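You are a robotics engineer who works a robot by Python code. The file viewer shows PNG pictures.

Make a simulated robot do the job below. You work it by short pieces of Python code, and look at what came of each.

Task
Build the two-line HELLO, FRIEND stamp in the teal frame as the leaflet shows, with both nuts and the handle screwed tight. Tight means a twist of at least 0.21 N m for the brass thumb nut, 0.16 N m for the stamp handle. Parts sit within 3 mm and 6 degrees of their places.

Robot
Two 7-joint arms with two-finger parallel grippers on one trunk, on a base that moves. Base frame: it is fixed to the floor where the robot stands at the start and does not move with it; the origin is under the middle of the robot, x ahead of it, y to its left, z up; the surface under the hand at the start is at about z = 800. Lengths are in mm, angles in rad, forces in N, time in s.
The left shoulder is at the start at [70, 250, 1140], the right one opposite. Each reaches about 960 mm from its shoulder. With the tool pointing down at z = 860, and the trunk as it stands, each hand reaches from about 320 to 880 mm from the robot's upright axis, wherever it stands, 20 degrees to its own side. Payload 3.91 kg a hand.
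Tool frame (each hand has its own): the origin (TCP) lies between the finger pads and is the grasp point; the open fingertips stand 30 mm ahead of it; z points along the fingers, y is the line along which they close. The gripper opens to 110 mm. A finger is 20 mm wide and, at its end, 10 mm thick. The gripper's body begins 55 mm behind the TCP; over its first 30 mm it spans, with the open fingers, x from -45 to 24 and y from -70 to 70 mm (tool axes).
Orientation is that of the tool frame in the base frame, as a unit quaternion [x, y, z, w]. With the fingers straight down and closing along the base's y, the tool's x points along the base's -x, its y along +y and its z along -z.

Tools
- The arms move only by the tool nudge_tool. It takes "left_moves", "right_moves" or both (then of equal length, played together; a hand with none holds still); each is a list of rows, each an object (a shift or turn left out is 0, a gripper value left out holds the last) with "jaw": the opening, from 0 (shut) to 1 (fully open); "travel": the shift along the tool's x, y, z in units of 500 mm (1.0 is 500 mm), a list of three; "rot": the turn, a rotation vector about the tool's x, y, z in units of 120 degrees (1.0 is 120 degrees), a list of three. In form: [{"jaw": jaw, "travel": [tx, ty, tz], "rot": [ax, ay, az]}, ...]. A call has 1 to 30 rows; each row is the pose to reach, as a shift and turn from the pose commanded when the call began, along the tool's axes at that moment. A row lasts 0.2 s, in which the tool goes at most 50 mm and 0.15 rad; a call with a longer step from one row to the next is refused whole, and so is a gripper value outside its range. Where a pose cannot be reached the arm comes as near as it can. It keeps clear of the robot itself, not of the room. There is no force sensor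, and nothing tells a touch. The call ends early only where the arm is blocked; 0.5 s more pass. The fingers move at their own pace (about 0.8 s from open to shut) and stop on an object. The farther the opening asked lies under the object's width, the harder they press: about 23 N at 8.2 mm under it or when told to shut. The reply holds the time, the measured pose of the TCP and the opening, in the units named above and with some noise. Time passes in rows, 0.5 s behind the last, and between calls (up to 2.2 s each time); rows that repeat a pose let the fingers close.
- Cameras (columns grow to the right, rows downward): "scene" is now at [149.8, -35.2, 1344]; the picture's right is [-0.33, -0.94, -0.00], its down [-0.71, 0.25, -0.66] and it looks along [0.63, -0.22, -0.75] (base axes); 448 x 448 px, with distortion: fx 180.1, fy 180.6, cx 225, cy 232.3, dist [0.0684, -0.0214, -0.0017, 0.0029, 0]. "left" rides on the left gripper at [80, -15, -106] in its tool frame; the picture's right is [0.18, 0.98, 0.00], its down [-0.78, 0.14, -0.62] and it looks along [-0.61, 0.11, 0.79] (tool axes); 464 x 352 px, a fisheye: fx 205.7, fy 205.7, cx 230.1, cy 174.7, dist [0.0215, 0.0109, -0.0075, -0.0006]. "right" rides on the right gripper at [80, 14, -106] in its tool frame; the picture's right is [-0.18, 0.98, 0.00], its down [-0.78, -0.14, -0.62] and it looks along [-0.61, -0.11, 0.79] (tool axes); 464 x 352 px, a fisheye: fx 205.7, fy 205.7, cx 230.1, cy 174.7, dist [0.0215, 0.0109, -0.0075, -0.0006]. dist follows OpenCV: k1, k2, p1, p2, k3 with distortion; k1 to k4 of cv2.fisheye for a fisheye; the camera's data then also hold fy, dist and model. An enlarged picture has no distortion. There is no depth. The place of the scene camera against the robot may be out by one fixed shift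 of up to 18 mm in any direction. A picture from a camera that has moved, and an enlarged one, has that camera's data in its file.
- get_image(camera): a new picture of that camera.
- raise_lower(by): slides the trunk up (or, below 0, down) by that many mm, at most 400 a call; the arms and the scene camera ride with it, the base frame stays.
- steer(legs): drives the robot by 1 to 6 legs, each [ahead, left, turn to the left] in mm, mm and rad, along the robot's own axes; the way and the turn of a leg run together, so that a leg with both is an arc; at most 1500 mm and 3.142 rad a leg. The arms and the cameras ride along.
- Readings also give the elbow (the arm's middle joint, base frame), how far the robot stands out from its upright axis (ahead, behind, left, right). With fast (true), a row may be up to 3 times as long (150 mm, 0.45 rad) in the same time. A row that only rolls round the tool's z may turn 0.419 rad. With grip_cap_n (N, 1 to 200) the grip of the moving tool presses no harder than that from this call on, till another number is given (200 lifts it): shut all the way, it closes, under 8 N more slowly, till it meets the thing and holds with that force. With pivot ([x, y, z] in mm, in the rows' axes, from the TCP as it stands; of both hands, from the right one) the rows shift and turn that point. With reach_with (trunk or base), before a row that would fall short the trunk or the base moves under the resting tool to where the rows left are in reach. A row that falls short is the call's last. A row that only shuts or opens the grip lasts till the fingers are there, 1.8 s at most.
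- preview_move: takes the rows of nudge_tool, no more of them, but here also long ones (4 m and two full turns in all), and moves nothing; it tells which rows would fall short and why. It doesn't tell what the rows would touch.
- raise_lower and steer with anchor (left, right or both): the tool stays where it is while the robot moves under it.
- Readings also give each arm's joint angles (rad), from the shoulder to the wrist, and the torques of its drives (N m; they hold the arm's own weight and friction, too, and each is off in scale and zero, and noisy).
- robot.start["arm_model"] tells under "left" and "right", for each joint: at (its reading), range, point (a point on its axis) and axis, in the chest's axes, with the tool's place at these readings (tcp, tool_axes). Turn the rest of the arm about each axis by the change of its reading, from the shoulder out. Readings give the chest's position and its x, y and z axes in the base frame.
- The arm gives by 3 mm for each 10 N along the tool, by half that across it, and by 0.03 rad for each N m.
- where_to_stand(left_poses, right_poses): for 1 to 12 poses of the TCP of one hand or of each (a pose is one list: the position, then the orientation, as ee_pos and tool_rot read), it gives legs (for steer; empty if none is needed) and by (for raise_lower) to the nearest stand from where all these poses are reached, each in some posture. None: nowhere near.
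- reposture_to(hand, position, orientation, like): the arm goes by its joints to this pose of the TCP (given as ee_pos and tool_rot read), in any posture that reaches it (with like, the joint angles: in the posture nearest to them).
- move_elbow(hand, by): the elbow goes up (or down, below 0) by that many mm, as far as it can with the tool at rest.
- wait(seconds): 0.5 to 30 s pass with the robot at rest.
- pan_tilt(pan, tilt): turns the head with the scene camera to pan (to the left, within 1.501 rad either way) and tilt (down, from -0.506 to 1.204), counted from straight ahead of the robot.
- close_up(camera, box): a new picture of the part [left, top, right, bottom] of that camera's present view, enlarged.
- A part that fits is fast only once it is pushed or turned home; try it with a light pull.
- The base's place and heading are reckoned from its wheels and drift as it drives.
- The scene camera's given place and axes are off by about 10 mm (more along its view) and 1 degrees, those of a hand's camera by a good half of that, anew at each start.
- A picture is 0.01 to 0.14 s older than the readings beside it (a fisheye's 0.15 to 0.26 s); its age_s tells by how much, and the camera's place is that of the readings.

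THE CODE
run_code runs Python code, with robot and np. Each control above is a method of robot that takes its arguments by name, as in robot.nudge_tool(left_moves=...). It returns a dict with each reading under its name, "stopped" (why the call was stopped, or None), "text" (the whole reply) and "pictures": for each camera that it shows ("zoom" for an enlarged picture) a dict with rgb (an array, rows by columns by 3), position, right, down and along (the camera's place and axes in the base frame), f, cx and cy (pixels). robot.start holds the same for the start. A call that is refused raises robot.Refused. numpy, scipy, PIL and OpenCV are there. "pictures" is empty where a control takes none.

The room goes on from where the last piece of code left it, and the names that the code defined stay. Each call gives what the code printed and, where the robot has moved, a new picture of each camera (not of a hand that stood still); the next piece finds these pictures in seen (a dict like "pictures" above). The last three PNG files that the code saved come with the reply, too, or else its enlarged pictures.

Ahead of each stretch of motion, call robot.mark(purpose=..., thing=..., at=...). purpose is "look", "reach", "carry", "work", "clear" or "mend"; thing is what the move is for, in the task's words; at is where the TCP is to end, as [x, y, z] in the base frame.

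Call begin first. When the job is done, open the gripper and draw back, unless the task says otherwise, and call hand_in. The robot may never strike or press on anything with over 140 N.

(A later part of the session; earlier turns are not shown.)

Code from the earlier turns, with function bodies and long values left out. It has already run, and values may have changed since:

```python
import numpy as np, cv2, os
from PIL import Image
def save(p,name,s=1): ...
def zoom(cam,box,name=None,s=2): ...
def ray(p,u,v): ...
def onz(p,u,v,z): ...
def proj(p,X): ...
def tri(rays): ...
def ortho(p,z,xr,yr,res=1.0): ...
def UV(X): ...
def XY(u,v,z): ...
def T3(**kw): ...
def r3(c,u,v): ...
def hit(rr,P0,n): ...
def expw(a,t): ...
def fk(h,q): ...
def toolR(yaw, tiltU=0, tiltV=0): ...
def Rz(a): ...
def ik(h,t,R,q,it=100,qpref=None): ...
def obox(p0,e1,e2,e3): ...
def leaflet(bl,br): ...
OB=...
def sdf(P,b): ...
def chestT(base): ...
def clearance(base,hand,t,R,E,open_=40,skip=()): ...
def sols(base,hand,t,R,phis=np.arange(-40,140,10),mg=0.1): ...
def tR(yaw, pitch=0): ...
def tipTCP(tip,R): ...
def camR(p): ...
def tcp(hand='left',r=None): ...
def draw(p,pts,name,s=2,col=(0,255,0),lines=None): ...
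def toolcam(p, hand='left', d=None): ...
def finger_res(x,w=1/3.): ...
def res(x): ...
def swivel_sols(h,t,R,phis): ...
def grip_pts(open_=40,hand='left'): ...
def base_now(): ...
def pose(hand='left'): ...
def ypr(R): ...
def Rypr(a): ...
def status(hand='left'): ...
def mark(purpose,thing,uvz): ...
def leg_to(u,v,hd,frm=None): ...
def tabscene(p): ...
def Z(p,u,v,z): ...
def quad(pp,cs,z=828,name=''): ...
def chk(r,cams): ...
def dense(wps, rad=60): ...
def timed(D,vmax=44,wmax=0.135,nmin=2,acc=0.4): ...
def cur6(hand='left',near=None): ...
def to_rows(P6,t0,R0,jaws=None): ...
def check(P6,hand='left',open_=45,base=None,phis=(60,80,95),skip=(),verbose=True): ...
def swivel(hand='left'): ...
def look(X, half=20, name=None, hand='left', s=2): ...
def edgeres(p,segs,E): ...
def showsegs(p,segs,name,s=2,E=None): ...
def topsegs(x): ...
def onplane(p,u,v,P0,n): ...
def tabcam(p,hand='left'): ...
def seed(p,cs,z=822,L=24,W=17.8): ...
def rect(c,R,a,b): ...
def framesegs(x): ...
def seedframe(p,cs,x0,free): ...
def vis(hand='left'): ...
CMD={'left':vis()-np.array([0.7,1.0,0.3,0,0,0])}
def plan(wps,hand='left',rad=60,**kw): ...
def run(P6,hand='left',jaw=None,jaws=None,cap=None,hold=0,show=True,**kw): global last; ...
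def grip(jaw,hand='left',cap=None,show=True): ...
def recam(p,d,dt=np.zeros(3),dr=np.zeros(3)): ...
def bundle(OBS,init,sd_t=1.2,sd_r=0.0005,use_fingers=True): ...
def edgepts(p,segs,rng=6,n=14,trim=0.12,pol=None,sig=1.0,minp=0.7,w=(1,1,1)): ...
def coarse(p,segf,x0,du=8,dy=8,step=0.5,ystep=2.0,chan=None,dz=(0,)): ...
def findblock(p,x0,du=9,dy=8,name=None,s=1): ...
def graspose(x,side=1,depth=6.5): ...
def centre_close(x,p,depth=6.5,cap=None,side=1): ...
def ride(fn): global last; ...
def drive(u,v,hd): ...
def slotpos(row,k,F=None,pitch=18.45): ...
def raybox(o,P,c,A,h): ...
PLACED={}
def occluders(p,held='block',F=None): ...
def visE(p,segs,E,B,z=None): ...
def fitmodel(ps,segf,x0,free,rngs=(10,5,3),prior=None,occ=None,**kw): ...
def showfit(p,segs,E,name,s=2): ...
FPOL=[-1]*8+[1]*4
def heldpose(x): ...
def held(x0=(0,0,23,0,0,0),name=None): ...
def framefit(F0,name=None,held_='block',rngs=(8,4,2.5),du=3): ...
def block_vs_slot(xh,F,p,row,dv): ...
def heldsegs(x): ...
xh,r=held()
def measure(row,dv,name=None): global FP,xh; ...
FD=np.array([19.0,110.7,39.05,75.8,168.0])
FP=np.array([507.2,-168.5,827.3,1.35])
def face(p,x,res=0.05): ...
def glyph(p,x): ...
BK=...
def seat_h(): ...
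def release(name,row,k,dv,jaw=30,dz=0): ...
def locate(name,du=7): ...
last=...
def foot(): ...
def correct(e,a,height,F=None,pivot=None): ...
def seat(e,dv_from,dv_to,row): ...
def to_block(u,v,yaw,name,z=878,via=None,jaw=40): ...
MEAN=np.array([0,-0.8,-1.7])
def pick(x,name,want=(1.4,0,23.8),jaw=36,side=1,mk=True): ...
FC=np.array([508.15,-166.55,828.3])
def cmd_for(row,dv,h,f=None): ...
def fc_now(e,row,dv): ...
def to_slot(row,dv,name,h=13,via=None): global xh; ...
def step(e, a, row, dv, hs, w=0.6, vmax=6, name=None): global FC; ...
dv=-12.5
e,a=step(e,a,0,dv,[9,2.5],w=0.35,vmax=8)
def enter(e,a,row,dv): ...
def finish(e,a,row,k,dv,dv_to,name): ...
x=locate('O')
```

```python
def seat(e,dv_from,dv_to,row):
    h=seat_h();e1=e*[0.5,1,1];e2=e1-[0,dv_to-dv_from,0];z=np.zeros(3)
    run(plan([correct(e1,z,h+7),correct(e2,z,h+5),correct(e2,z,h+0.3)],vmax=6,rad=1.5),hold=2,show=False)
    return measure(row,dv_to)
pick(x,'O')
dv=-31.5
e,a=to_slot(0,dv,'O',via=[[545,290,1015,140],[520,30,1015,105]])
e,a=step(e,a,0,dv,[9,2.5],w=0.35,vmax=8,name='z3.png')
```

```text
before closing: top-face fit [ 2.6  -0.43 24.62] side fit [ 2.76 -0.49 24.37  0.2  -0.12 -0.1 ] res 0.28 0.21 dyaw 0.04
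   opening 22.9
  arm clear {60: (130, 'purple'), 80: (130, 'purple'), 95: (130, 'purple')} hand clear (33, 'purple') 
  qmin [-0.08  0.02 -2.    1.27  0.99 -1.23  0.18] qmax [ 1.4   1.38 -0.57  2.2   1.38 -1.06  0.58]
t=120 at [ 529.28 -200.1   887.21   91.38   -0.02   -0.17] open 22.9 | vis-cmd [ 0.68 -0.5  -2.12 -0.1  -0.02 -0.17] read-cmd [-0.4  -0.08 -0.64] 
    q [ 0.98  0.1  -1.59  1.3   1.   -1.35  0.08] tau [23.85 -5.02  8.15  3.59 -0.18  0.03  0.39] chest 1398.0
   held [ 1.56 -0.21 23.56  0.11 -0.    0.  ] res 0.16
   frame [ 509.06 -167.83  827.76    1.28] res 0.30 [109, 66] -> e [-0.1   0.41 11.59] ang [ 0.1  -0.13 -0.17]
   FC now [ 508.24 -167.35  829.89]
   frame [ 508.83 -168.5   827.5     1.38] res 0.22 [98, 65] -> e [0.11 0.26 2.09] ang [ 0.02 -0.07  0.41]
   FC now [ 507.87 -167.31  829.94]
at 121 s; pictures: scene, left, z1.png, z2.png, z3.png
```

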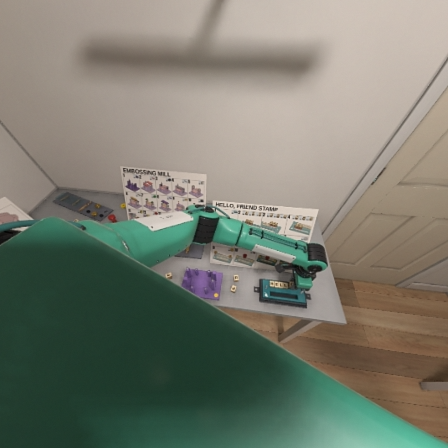

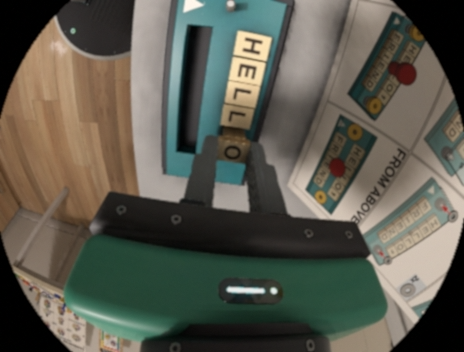

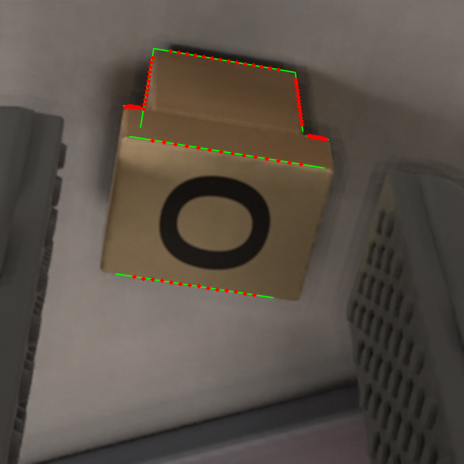

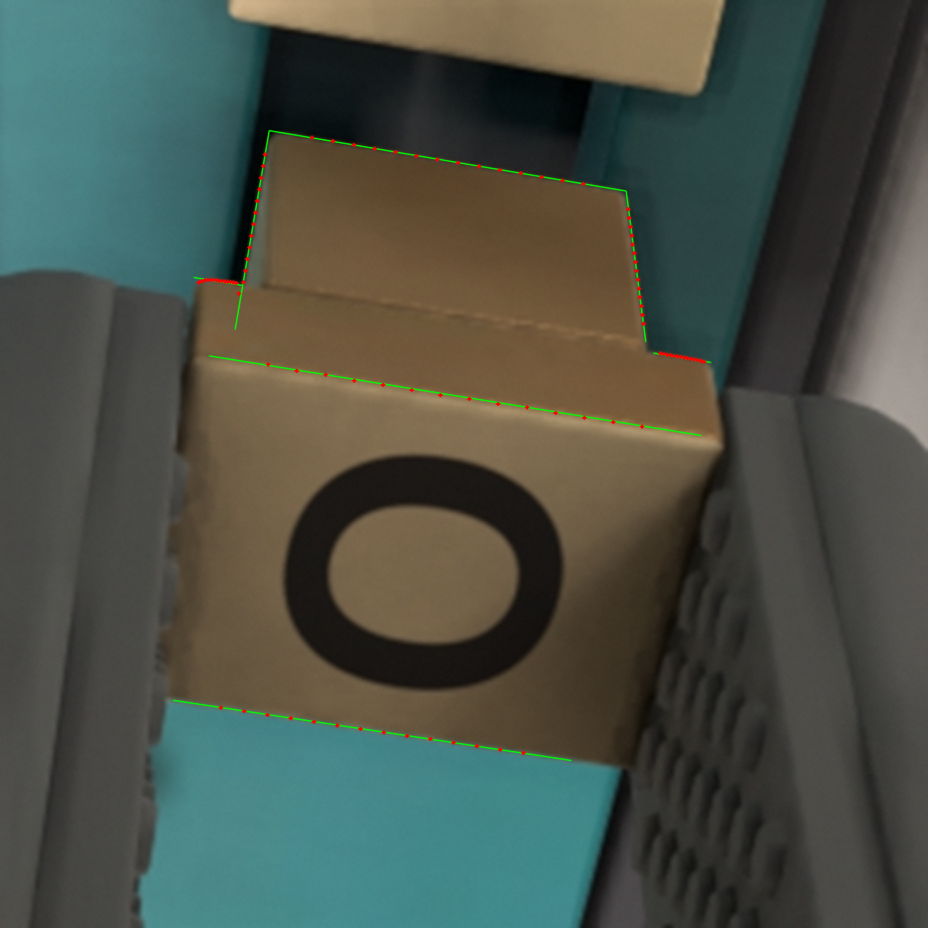

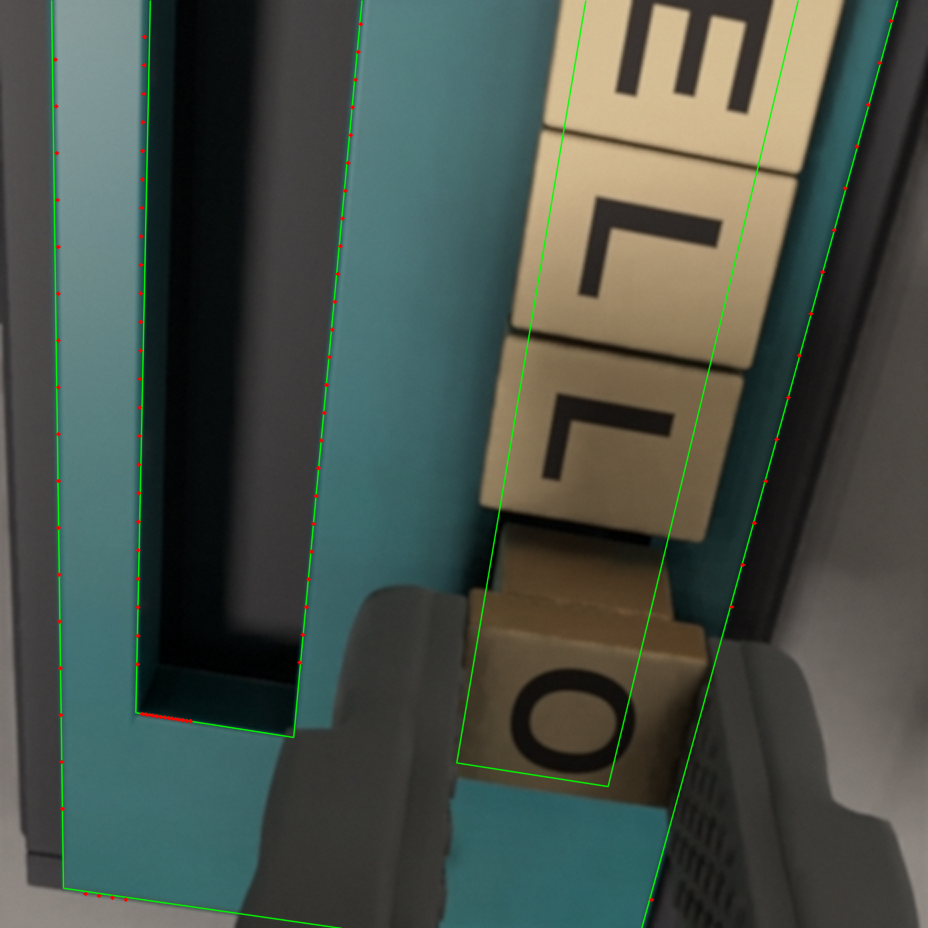

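```python
def framefit(F0,name=None,held_='block',rngs=(8,4,2.5),boxes=None):
    full=tabcam(robot.get_image(camera='left')['pictures']['left']);ps=[]
    if boxes is None:
        boxes=[[165,70,275,180],[160,125,275,210]]
        v=proj(full,F0[:3]+[0,70,0])[0][1]
        if v<75: boxes.append([170,int(max(v-25,0)),290,int(max(v-25,0))+85])
    for b in boxes: ps.append(tabcam(zoom('left',b)))
    x=np.r_[F0,FD]
    x,r,Es=fitmodel(ps,framesegs,x,(0,1,2,3),rngs=rngs,pol=FPOL,w=(0,1,0),n=40,trim=0.04,occ=lambda p,x:occluders(p,held_,x))
    if name: showfit(ps[0],framesegs(x),Es[0],name)
    return x[:4],r,ps[0],[len(e) for e in Es]
e,a=measure(0,dv)
finish(e,a,0,4,dv,-25.7,'O')
to_block(*BK['comma'][:2],BK['comma'][3]+90,'comma',via=[[520,30,1005,75],[545,400,1005,35]]);x=locate('comma')
```

```text
frame [ 508.79 -168.22  827.8     1.46] res 0.48 [98, 66, 156] -> e [ 0.1  -0.05  1.79] ang [-0.06 -0.07  0.41]
   frame [ 509.05 -166.65  827.5     1.43] res 0.46 [93, 68, 150] -> e [ 0.17 -0.02 -2.76] ang [-0.07 -0.28 -0.1 ]
   FC now [ 507.75 -166.99  829.75]
   frame [ 507.62 -167.82  826.83    1.31] res 0.43 [116, 89, 148] -> e [ -0.42  -0.19 -16.12] ang [ 0.   -0.22 -0.08]
  arm clear {60: (154, 'hello'), 80: (154, 'hello'), 95: (154, 'hello')} hand clear (54, 'purple') 
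  qmin [-0.86  0.03 -2.01  1.26  1.1  -1.22 -2.43] qmax [ 1.38  1.43  0.34  2.2   1.35 -1.05  0.2 ]
t=131 at [556.44 553.23 877.46  23.26   0.18  -0.03] open 40.0 | vis-cmd [-0.   -2.25 -0.54 -0.17  0.18 -0.03] read-cmd [ 0.83 -0.53 -1.5 ] 
    q [ 0.81  1.56 -1.8   1.62  1.48 -0.59 -2.27] tau [ 7.49 12.1   6.66 -0.64 -0.34 -0.02  0.49] chest 1397.4
comma [554.92 553.4  825.47 -66.17  24.    18.  ] res 0.18
at 131 s; pictures: scene, left, z2.png, z1.png
```

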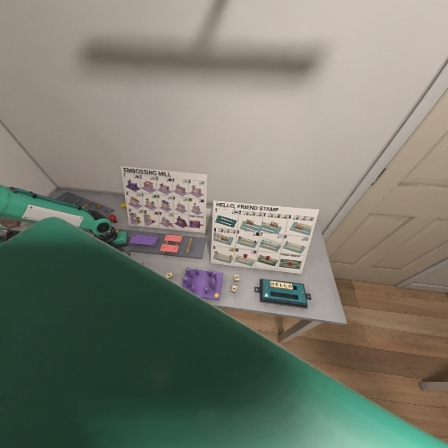

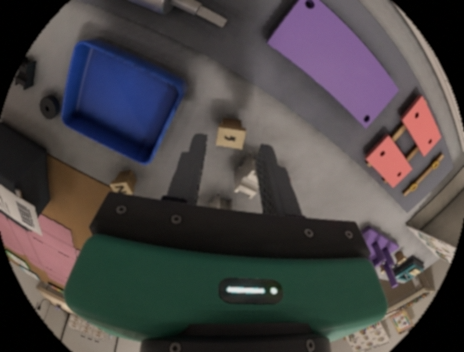

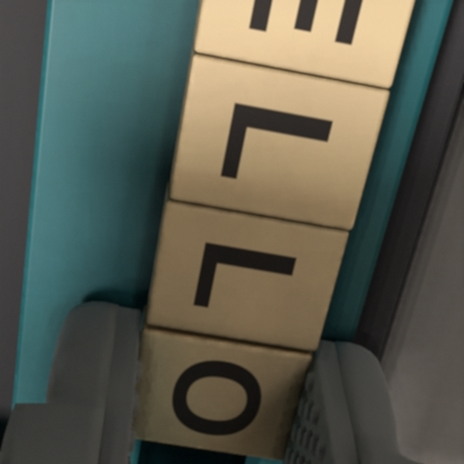

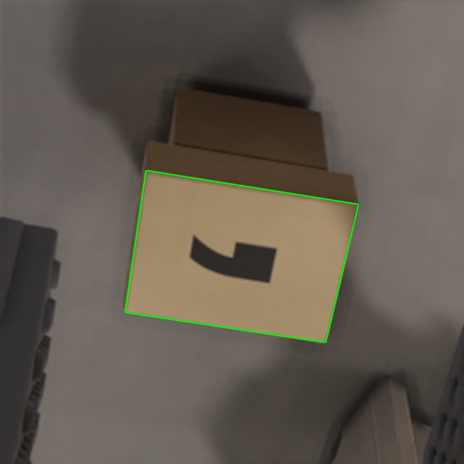

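```python
pw=look((535,515,825),35,'z3.png',1);full=tabcam(seen['left']);g=graspose(x)
for uv in [(256,157),(260,178),(252,198)]:
    print([ (Rypr(g[3:]).T@(onz(full,*uv,z)-g[:3])).round(0) for z in (800,830)])
```

```text
Traceback (most recent call last):
  File "code77", line 2, in <module>
    pw=look((535,515,825),35,'z3.png',1);full=tabcam(seen['left']);g=graspose(x)
  File "code34", line 8, in look
    full=tabcam(robot.get_image(camera=hand)['pictures'][hand],hand)
                ~~~~~~~~~~~~~~~^^^^^^^^^^^^^
Refused: no such camera
at 131 s; pictures: none, as the robot has not moved
```

```python
pw=look((535,515,825),35,'z3.png',s=1);full=tabcam(seen['left']);g=graspose(x)
for uv in [(256,157),(260,178),(252,198)]:
    print([ (Rypr(g[3:]).T@(onz(full,*uv,z)-g[:3])).round(0) for z in (800,830)])
```

```text
[array([-30.,  33.,  49.]), array([-12.,  25.,  19.])]
[array([-58.,  45.,  49.]), array([-35.,  35.,  19.])]
[array([-91.,  43.,  49.]), array([-63.,  34.,  19.])]
at 131 s; pictures: z3.png
```

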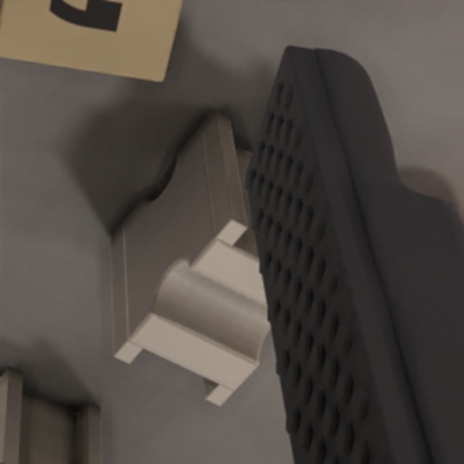

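```python
pick(x,'comma')
dv=-45.2
e,a=to_slot(0,dv,'comma',via=[[545,400,1015,35],[520,30,1015,75]])
e,a=step(e,a,0,dv,[9.5,2.5],w=0.4,vmax=8,name='z3.png')
```

```text
before closing: top-face fit [ 1.43  0.42 21.97] side fit [ 2.19  0.36 20.82  0.65 -0.17  0.48] res 0.26 0.24 dyaw 0.09
   opening 23.2
  arm clear {60: (159, 'hello'), 80: (159, 'hello'), 95: (159, 'hello')} hand clear (65, 'purple') 
  qmin [-0.92 -0.01 -2.    1.21  1.12 -1.23 -2.42] qmax [ 1.4   1.44  0.41  2.22  1.4  -1.04  0.2 ]
t=139 at [ 529.49 -215.7   888.29   91.34    0.08    0.09] open 23.2 | vis-cmd [ 0.7  -2.14 -1.7   0.03  0.08  0.09] read-cmd [ 0.03 -0.34 -0.29] 
    q [ 0.93  0.06 -1.51  1.25  0.95 -1.39  0.04] tau [24.05 -5.48  8.19  4.58 -0.21  0.08  0.36] chest 1395.9
   held [ 1.58 -0.18 22.58  0.54  0.12 -0.26] res 0.19
   frame [ 508.95 -166.62  827.69    1.37] res 0.35 [108, 68, 150] -> e [-0.48 -2.61 13.72] ang [ 0.22 -0.46  0.22]
   FC now [ 508.33 -164.4   829.39]
   frame [ 507.73 -167.83  827.86    1.5 ] res 0.37 [123, 84, 147] -> e [ 0.71 -0.26  3.7 ] ang [-0.34 -0.12  0.3 ]
   FC now [ 507.26 -165.78  828.55]
at 141 s; pictures: scene, left, z1.png, z2.png, z3.png
```

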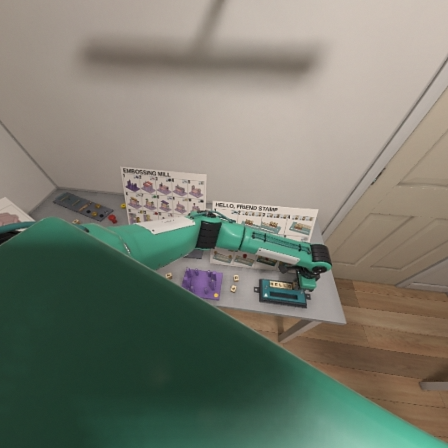

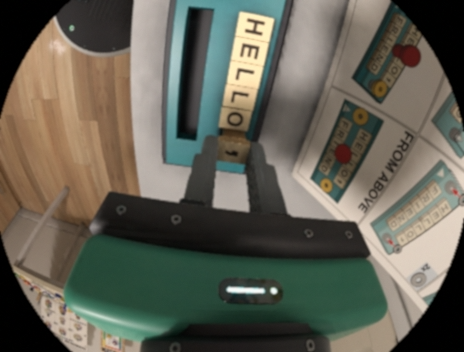

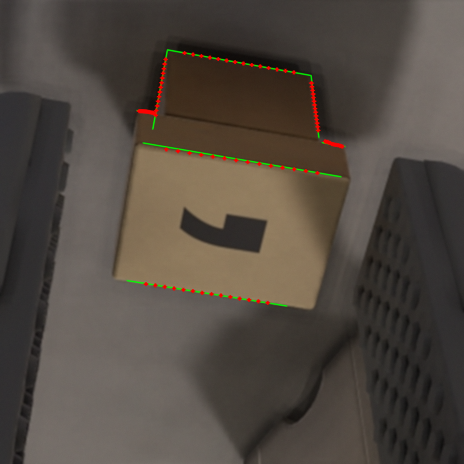

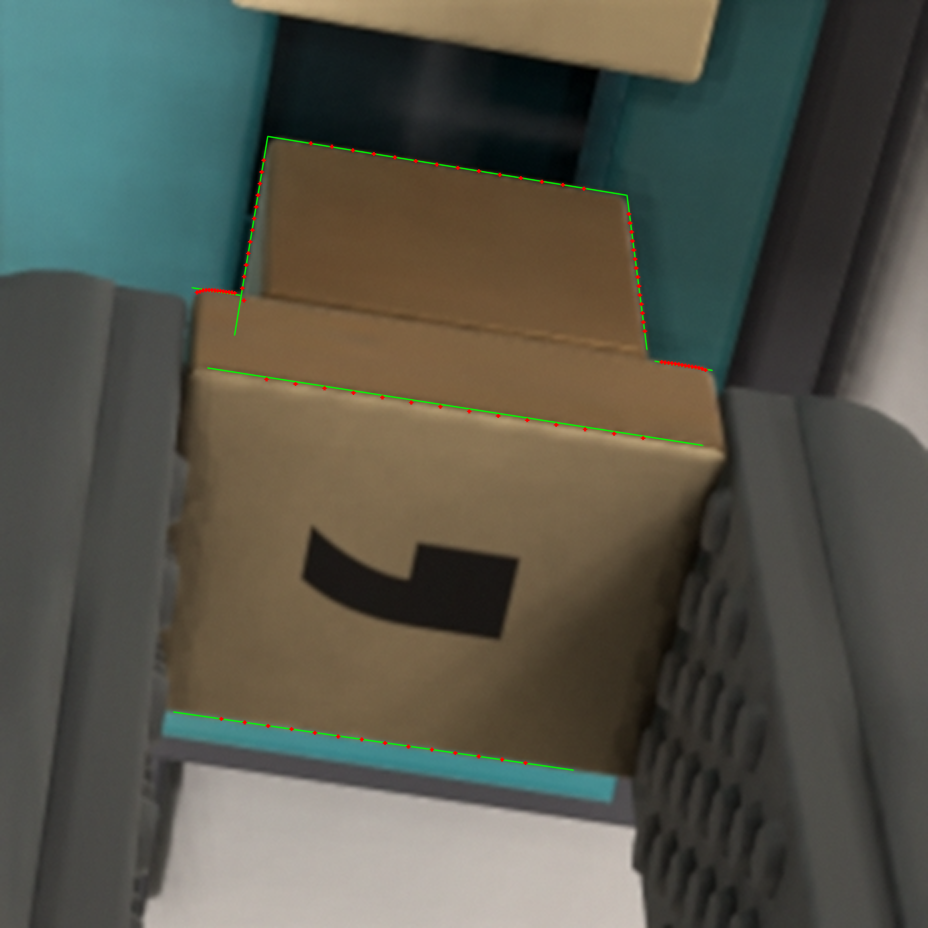

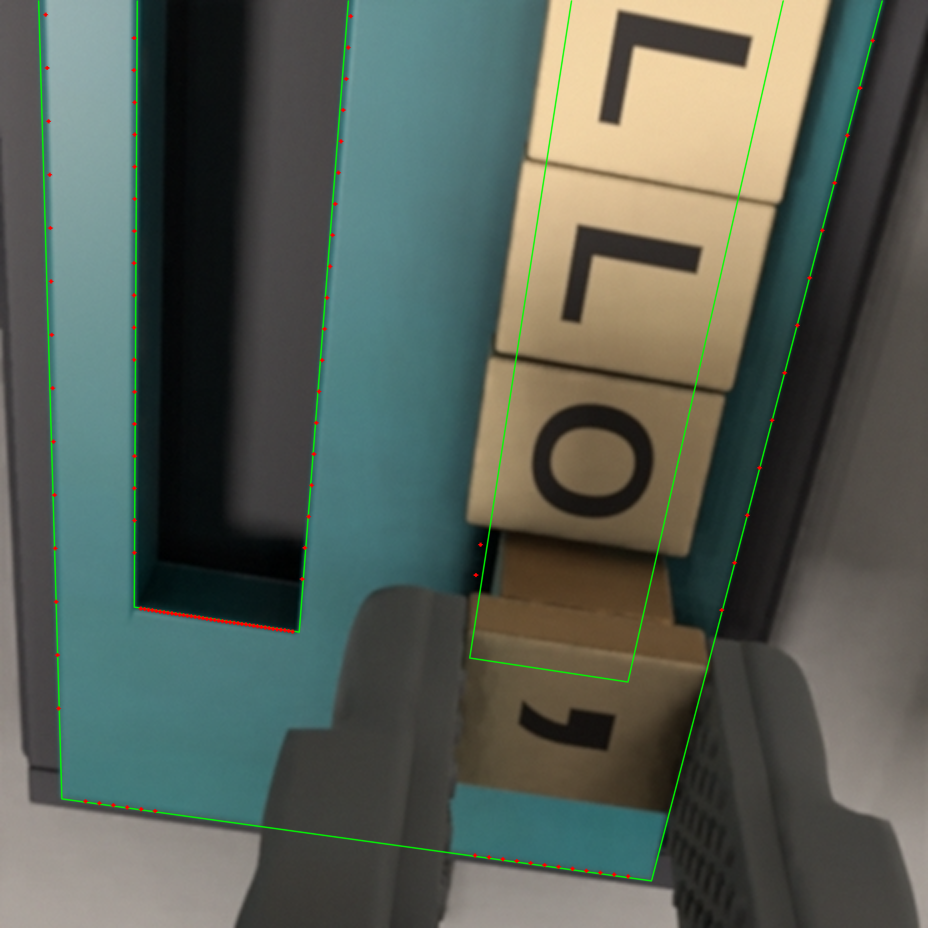

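```python
finish(e,a,0,5,dv,-45.6,'comma')
print('post stud',T3(l=(408,118),r=(1178,487)),'post2',T3(l=(480,62),r=(1212,437)))
print('right posts',T3(l=(293,14),r=(1045,368)))
pm=tabscene(zoom('scene',[178,262,228,312],'z1.png'))
```

```text
frame [ 508.12 -167.94  827.39    1.17] res 0.46 [118, 84, 139] -> e [-0.4   1.11 -3.32] ang [ 0.32 -0.28 -0.17]
   FC now [ 508.22 -166.83  829.3 ]
   frame [ 506.51 -168.32  827.66    1.32] res 0.40 [75, 62, 123] -> e [  0.33  -0.34 -17.21] ang [ 0.31 -0.27 -0.1 ]
post stud (array([514.5 , 234.04, 896.02]), array([1.31, 1.31])) post2 (array([471.21, 242.31, 883.51]), array([4.76, 4.76]))
right posts (array([517.09, 112.23, 863.69]), array([1.83, 1.83]))
at 144 s; pictures: scene, left, z2.png, z1.png
```

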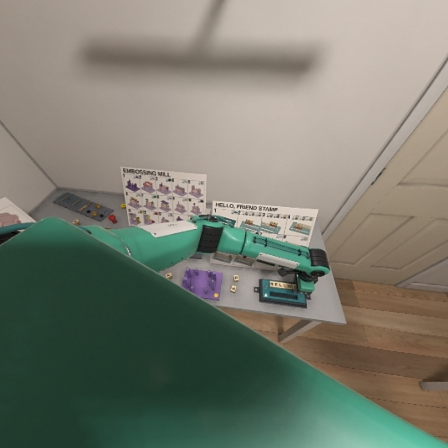

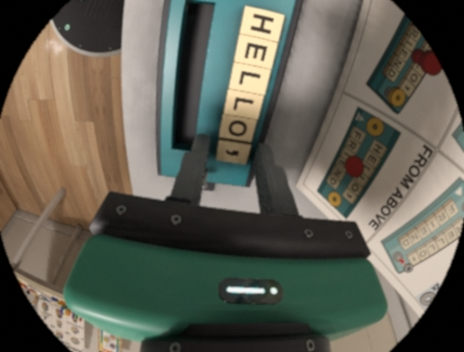

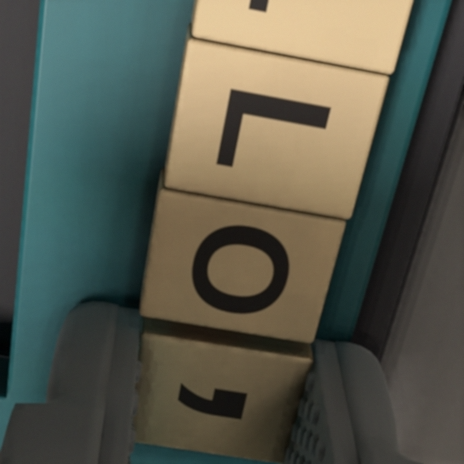

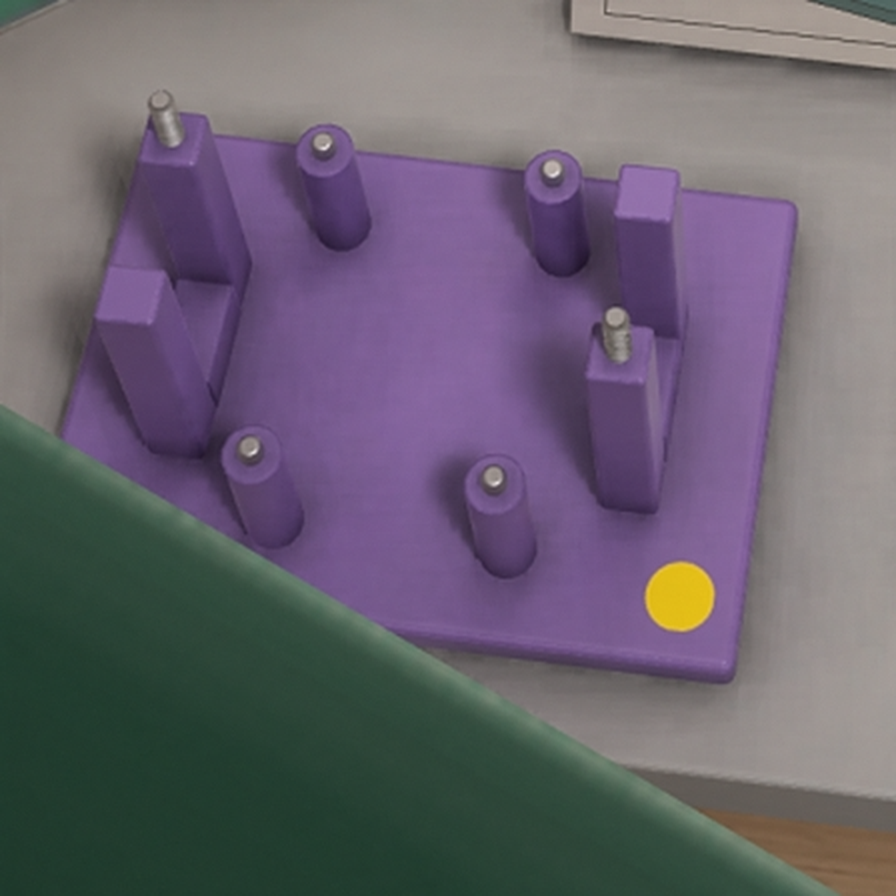

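```python
OB['purple']=obox((450,95,800),(85,0,0),(0,148,0),(0,0,106))
to_block(*BK['F'][:2],BK['F'][3]+90,'F',via=[[520,30,1000,140],[505,300,990,200]]);x=locate('F')
pick(x,'F')
dv=42.5
e,a=to_slot(1,dv,'F',via=[[503,290,1005,200],[495,50,1005,130]],h=15)
e,a=step(e,a,1,dv,[9,2.5],w=0.4,vmax=8,name='z3.png')
```

```text
arm clear {60: (133, 'purple'), 80: (133, 'purple'), 95: (133, 'purple')} hand clear (28, 'purple') 
  qmin [-0.05 -0.02 -2.01  1.19  0.84 -1.22  0.15] qmax [ 1.37  1.36 -0.72  2.24  1.37 -1.05  1.71]
t=150 at [499.96 321.34 875.81 213.04  -0.4    0.13] open 40.0 | vis-cmd [ 0.05 -1.32 -2.19 -0.01 -0.4   0.13] read-cmd [ 0.09 -0.89 -1.2 ] 
    q [ 0.32  1.31 -1.2   2.03  0.86 -0.98  1.81] tau [ 8.15 13.88  6.95  3.34 -0.2   0.02  0.5 ] chest 1396.9
F [500.81 325.16 824.34 122.82  24.    18.  ] res 0.16
   before closing: top-face fit [ 1.49  0.49 24.39] side fit [ 2.05  0.19 23.45  0.13 -0.28  0.04] res 0.34 0.20 dyaw 0.06
   opening 23.1
  arm clear {60: (125, 'purple'), 80: (125, 'purple'), 95: (125, 'purple')} hand clear (19, 'purple') 
  qmin [-0.07  0.18 -2.04  1.57  0.84 -1.23  0.36] qmax [ 1.38  1.38 -0.69  2.28  1.25 -1.07  1.68]
t=158 at [ 486.39 -125.59  889.95   91.26   -0.01    0.13] open 23.1 | vis-cmd [-0.99  0.01 -1.02 -0.06 -0.01  0.13] read-cmd [-0.4   0.22  0.13] 
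    q [ 0.86  0.27 -1.54  1.6   0.88 -1.44  0.17] tau [21.27 -3.6   9.42  5.31 -0.1   0.06  0.4 ] chest 1398.0
   held [ 2.38 -0.25 21.1   0.02 -0.18 -0.14] res 0.21
   frame [ 507.53 -166.4   828.39    1.18] res 0.12 [91, 67] -> e [-1.05  1.13 16.16] ang [ 0.22 -0.03 -0.06]
   FC now [ 508.63 -166.42  829.41]
   frame [ 506.32 -166.81  830.92    0.68] res 0.26 [87, 64] -> e [ 0.79 -0.04  0.3 ] ang [ 0.63 -0.05  0.01]
   FC now [ 506.82 -166.21  831.35]
at 159 s; pictures: scene, left, z1.png, z2.png, z3.png
```

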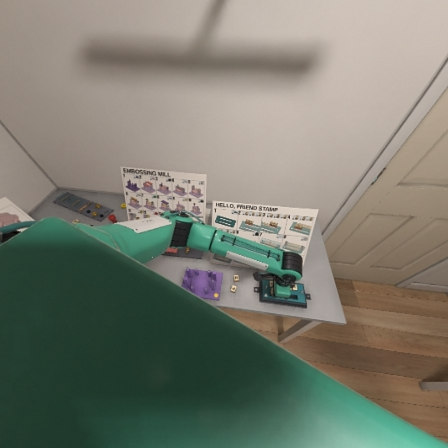

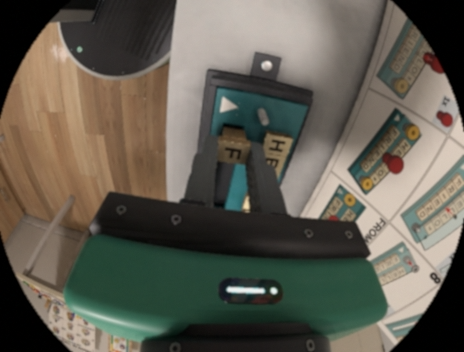

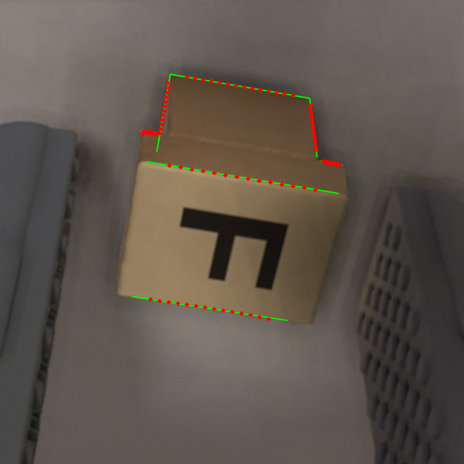

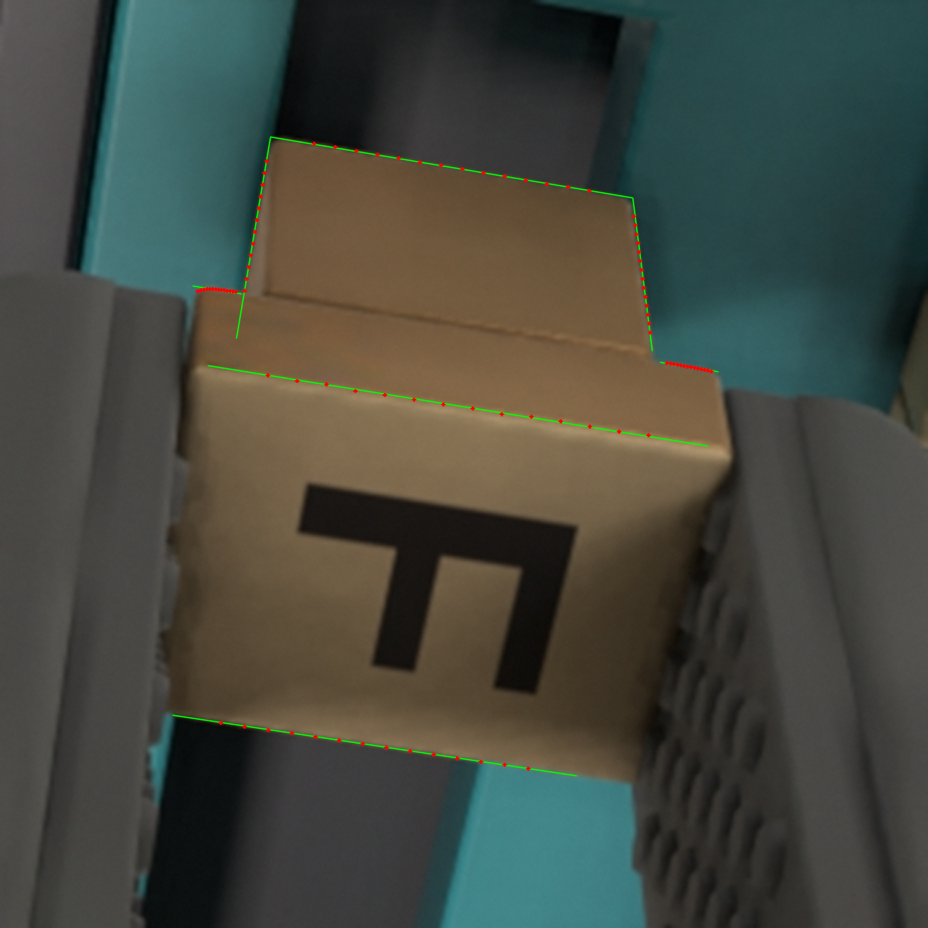

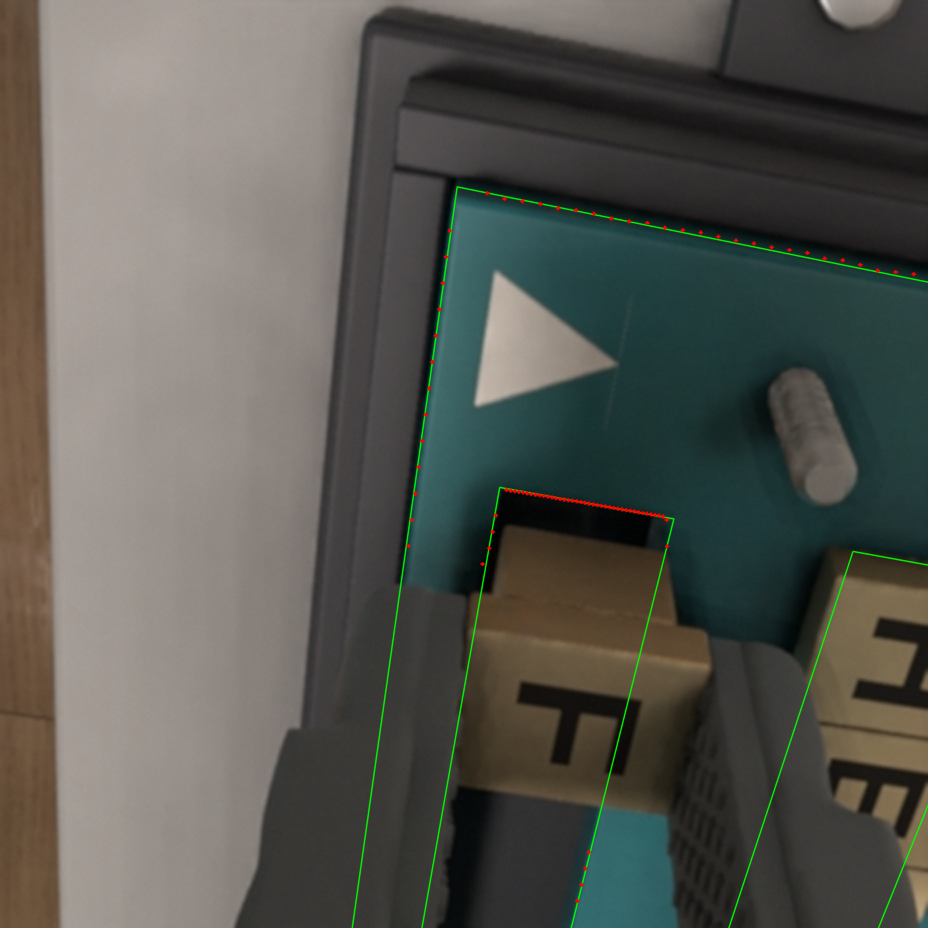

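```python
def framefit(F0,name=None,held_='block',rngs=(8,4,2.5),boxes=None,zp=827.6):
    full=tabcam(robot.get_image(camera='left')['pictures']['left']);ps=[]
    if boxes is None:
        sg=np.array(framesegs(np.r_[F0,FD])[8:]);s=np.linspace(0,1,20)[None,:,None];uv=proj(full,(sg[:,:1]*(1-s)+sg[:,1:]*s).reshape(-1,3))
        v0=max(uv[:,1].min()-6,0);v1=min(uv[:,1].max()+6,212);n=int(np.ceil((v1-v0)/85));boxes=[]
        for a_,b_ in zip(np.linspace(v0,v1,n+1)[:-1],np.linspace(v0,v1,n+1)[1:]):
            m=(uv[:,1]>a_-10)&(uv[:,1]<b_+10);boxes.append([int(max(uv[m,0].min()-6,0)),int(a_),int(min(uv[m,0].max()+7,464)),int(b_)+1])
    for b in boxes: ps.append(tabcam(zoom('left',b)))
    x=np.r_[F0,FD]
    pr=lambda x:np.repeat([(x[2]-zp)/0.8*0.5,(x[3]-FYAW)/0.15*0.5],6)*0.6
    x,r,Es=fitmodel(ps,framesegs,x,(0,1,2,3),rngs=rngs,pol=FPOL,w=(0,1,0),n=40,trim=0.04,occ=lambda p,x:occluders(p,held_,x),prior=pr)
    if name:
        ims=[]
        for p,E in zip(ps,Es): showfit(p,framesegs(x),E,'tmp.png',1 if len(ps)>2 else 1.4 if False else 1);ims.append(np.array(Image.open('tmp.png')))
        os.remove('tmp.png');Image.fromarray(np.hstack(ims)).save(name)
    return x[:4],r,ps[0],[len(e) for e in Es]
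FYAW=1.33;FP=np.array([507.8,-167,827.6,1.33])
e,a=measure(1,dv,'z3.png');print(fc_now(e,1,dv));zoom('left',[208,112,262,166],'z1.png');
```

```text
frame [ 506.85 -168.05  827.33    1.23] res 0.25 [118, 46] -> e [0.69 1.38 3.89] ang [ 0.08 -0.05  0.01]
[ 507.35 -167.45  827.76]
at 159 s; pictures: z3.png, z1.png
```

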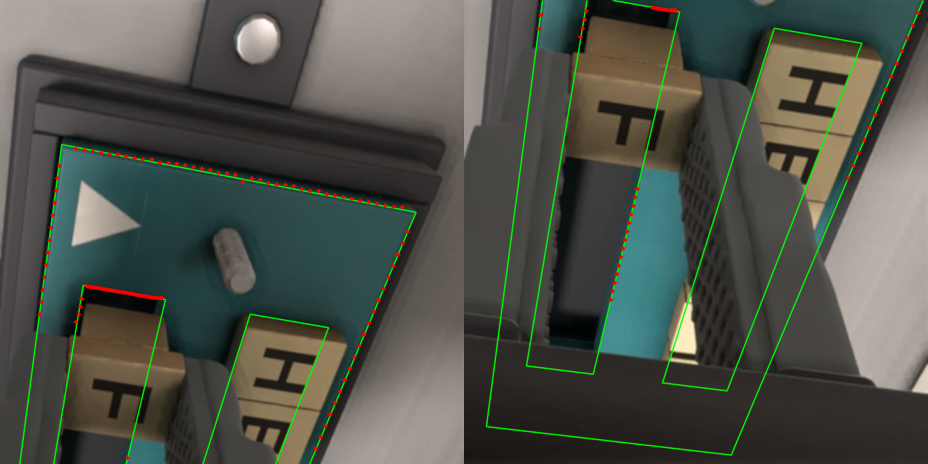

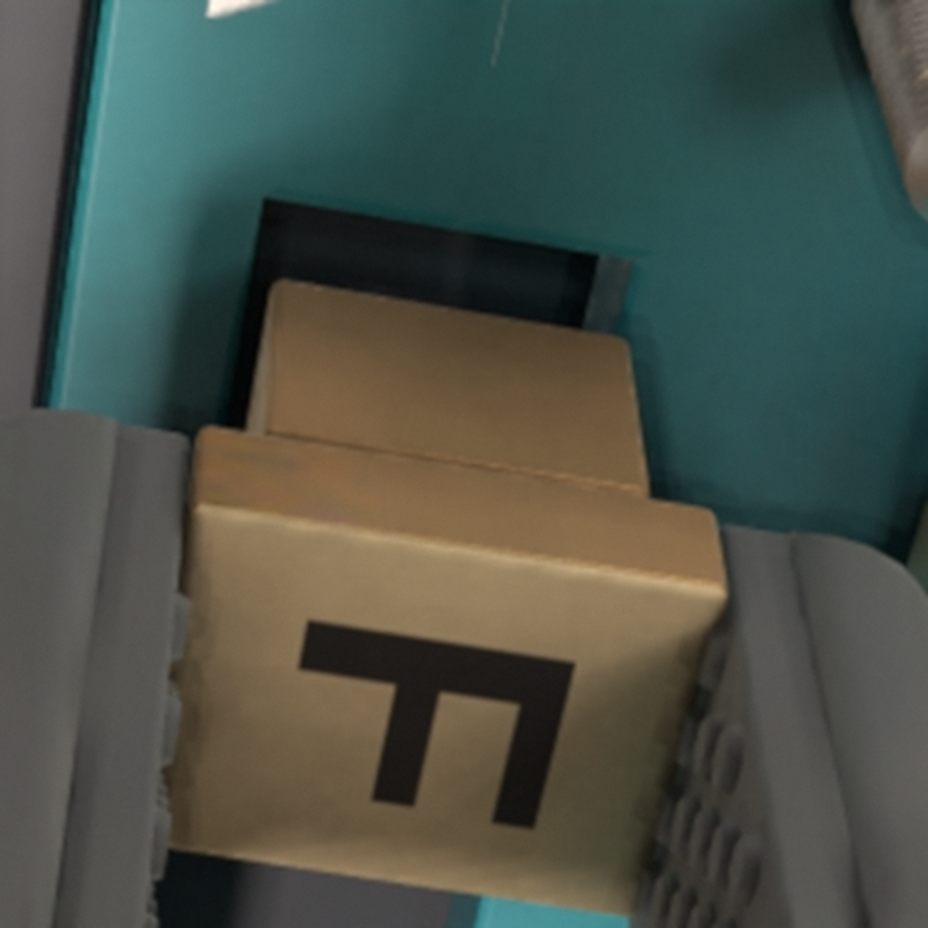

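```python
def release(name,row,k,dv,jaw=None,dz=0):
    mark('clear','letter block '+name,CMD['left'][:3]+[0,0,45]);PLACED[(row,k)]=dv
    c=CMD['left'].copy();c[2]+=dz
    run([c],jaw=jaw or (30 if row==0 else 28.5),show=False)
finish(e,a,1,0,dv,46.0,'F')
BK['R']=np.array([535.5,33,826,14.2])
def to_block(u,v,yaw,name,z=878,via=None,jaw=40,up=50):
    mark('reach','letter block '+name,(u,v,850))
    c=CMD['left'];wps=[[c[0],c[1],c[2]+up,c[3],0,0]]
    P=plan(wps+via+[[u,v,z+22,yaw]],rad=[22]+[90]*len(via));P=np.vstack([P,[[u,v,z+k,yaw,0,0] for k in (12,4,0)]]);check(P,open_=jaw)
    run(P,jaws=[None]*3+[jaw]*(len(P)-1),hold=2)
to_block(*BK['R'][:2],104.2,'R',via=[[510,-45,915,98]]);x=locate('R')
```

```text
frame [ 507.1  -167.91  827.25    1.3 ] res 0.40 [118, 49] -> e [ 0.73 -0.37  0.  ] ang [ 0.15 -0.12 -0.16]
   FC now [ 506.88 -166.59  825.25]
   not in yet
   frame [ 508.43 -168.1   827.18    1.3 ] res 0.27 [116, 49] -> e [ 0.57  0.22 -0.19] ang [-0.25  0.22 -0.  ]
   FC now [ 506.56 -166.96  823.49]
   not in yet
   frame [ 508.78 -166.7   827.44    1.25] res 0.13 [117, 46] -> e [ 0.09 -0.09 -0.93] ang [-0.08 -0.04 -0.31]
   FC now [ 506.62 -166.8   822.4 ]
   not in yet
Traceback (most recent call last):
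  File "code83", line 6, in <module>
    finish(e,a,1,0,dv,46.0,'F')
    ~~~~~~^^^^^^^^^^^^^^^^^^^^^
  File "code74", line 9, in finish
    e,a=enter(e,a,row,dv)
        ~~~~~^^^^^^^^^^^^
  File "code74", line 7, in enter
    raise RuntimeError('does not enter')
RuntimeError: does not enter
at 162 s; pictures: scene, left, 529_zoom.png, 534_zoom.png, 535_zoom.png
```

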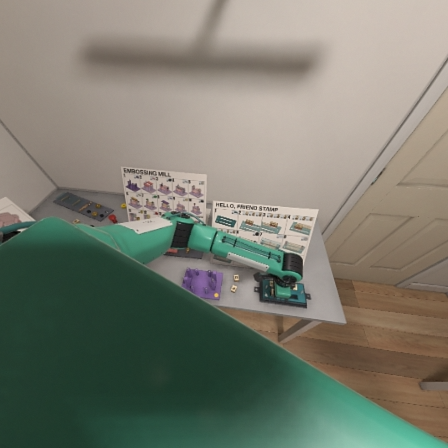

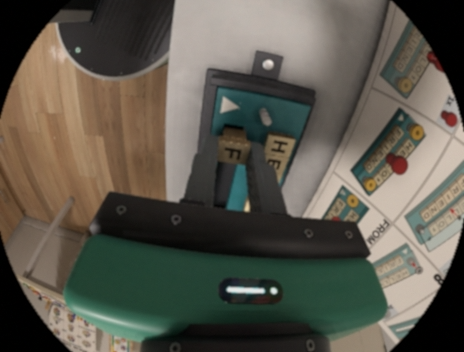

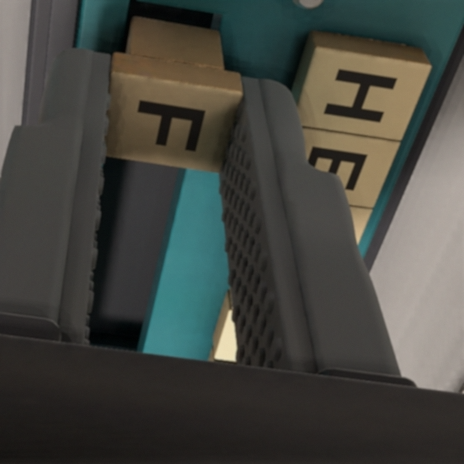

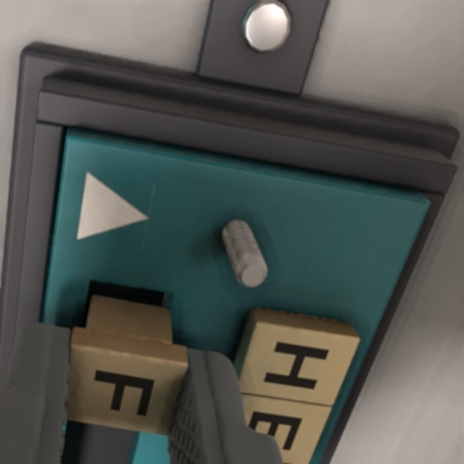

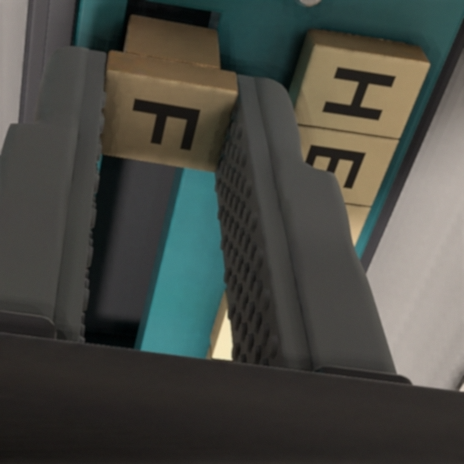

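```python
print(last['left_joint torques'],held(xh,name='z1.png'))
mark('mend','letter block F',CMD['left'][:3]+[0,0,8])
c=CMD['left'].copy();c[2]+=828.8-822.4+2.8
run(plan([c],vmax=6),hold=2)
xh,r=held(xh,name='z2.png');print(xh,r);e,a=measure(1,dv);print(fc_now(e,1,dv),FC)
```

```text
[15.64, -2.75, 4.9, 1.18, -0.35, 0.77, 0.54] (array([ 2.5 , -0.42, 20.54,  0.34, -2.01, -0.28]), 0.20171694125025574)
t=164 at [ 485.96 -128.04  872.88   90.93    0.17    0.2 ] open 23.1 | vis-cmd [-0.64 -0.82 -3.19 -0.19  0.18  0.05] read-cmd [-0.09  0.48 -1.47] 
    q [ 0.84  0.26 -1.54  1.56  0.86 -1.41  0.15] tau [20.94 -4.09  7.53  4.71 -0.13  0.03  0.36] chest 1398.6
[ 2.52 -0.41 20.5   0.32 -2.11 -0.26] 0.20247914126102007
   frame [ 507.37 -167.21  826.77    1.34] res 0.31 [119, 50] -> e [-0.61 -0.31  1.32] ang [-0.14 -0.15 -1.91]
[ 508.04 -166.25  829.96] [ 506.75 -166.88  824.47]
at 164 s; pictures: scene, z1.png, z2.png
```

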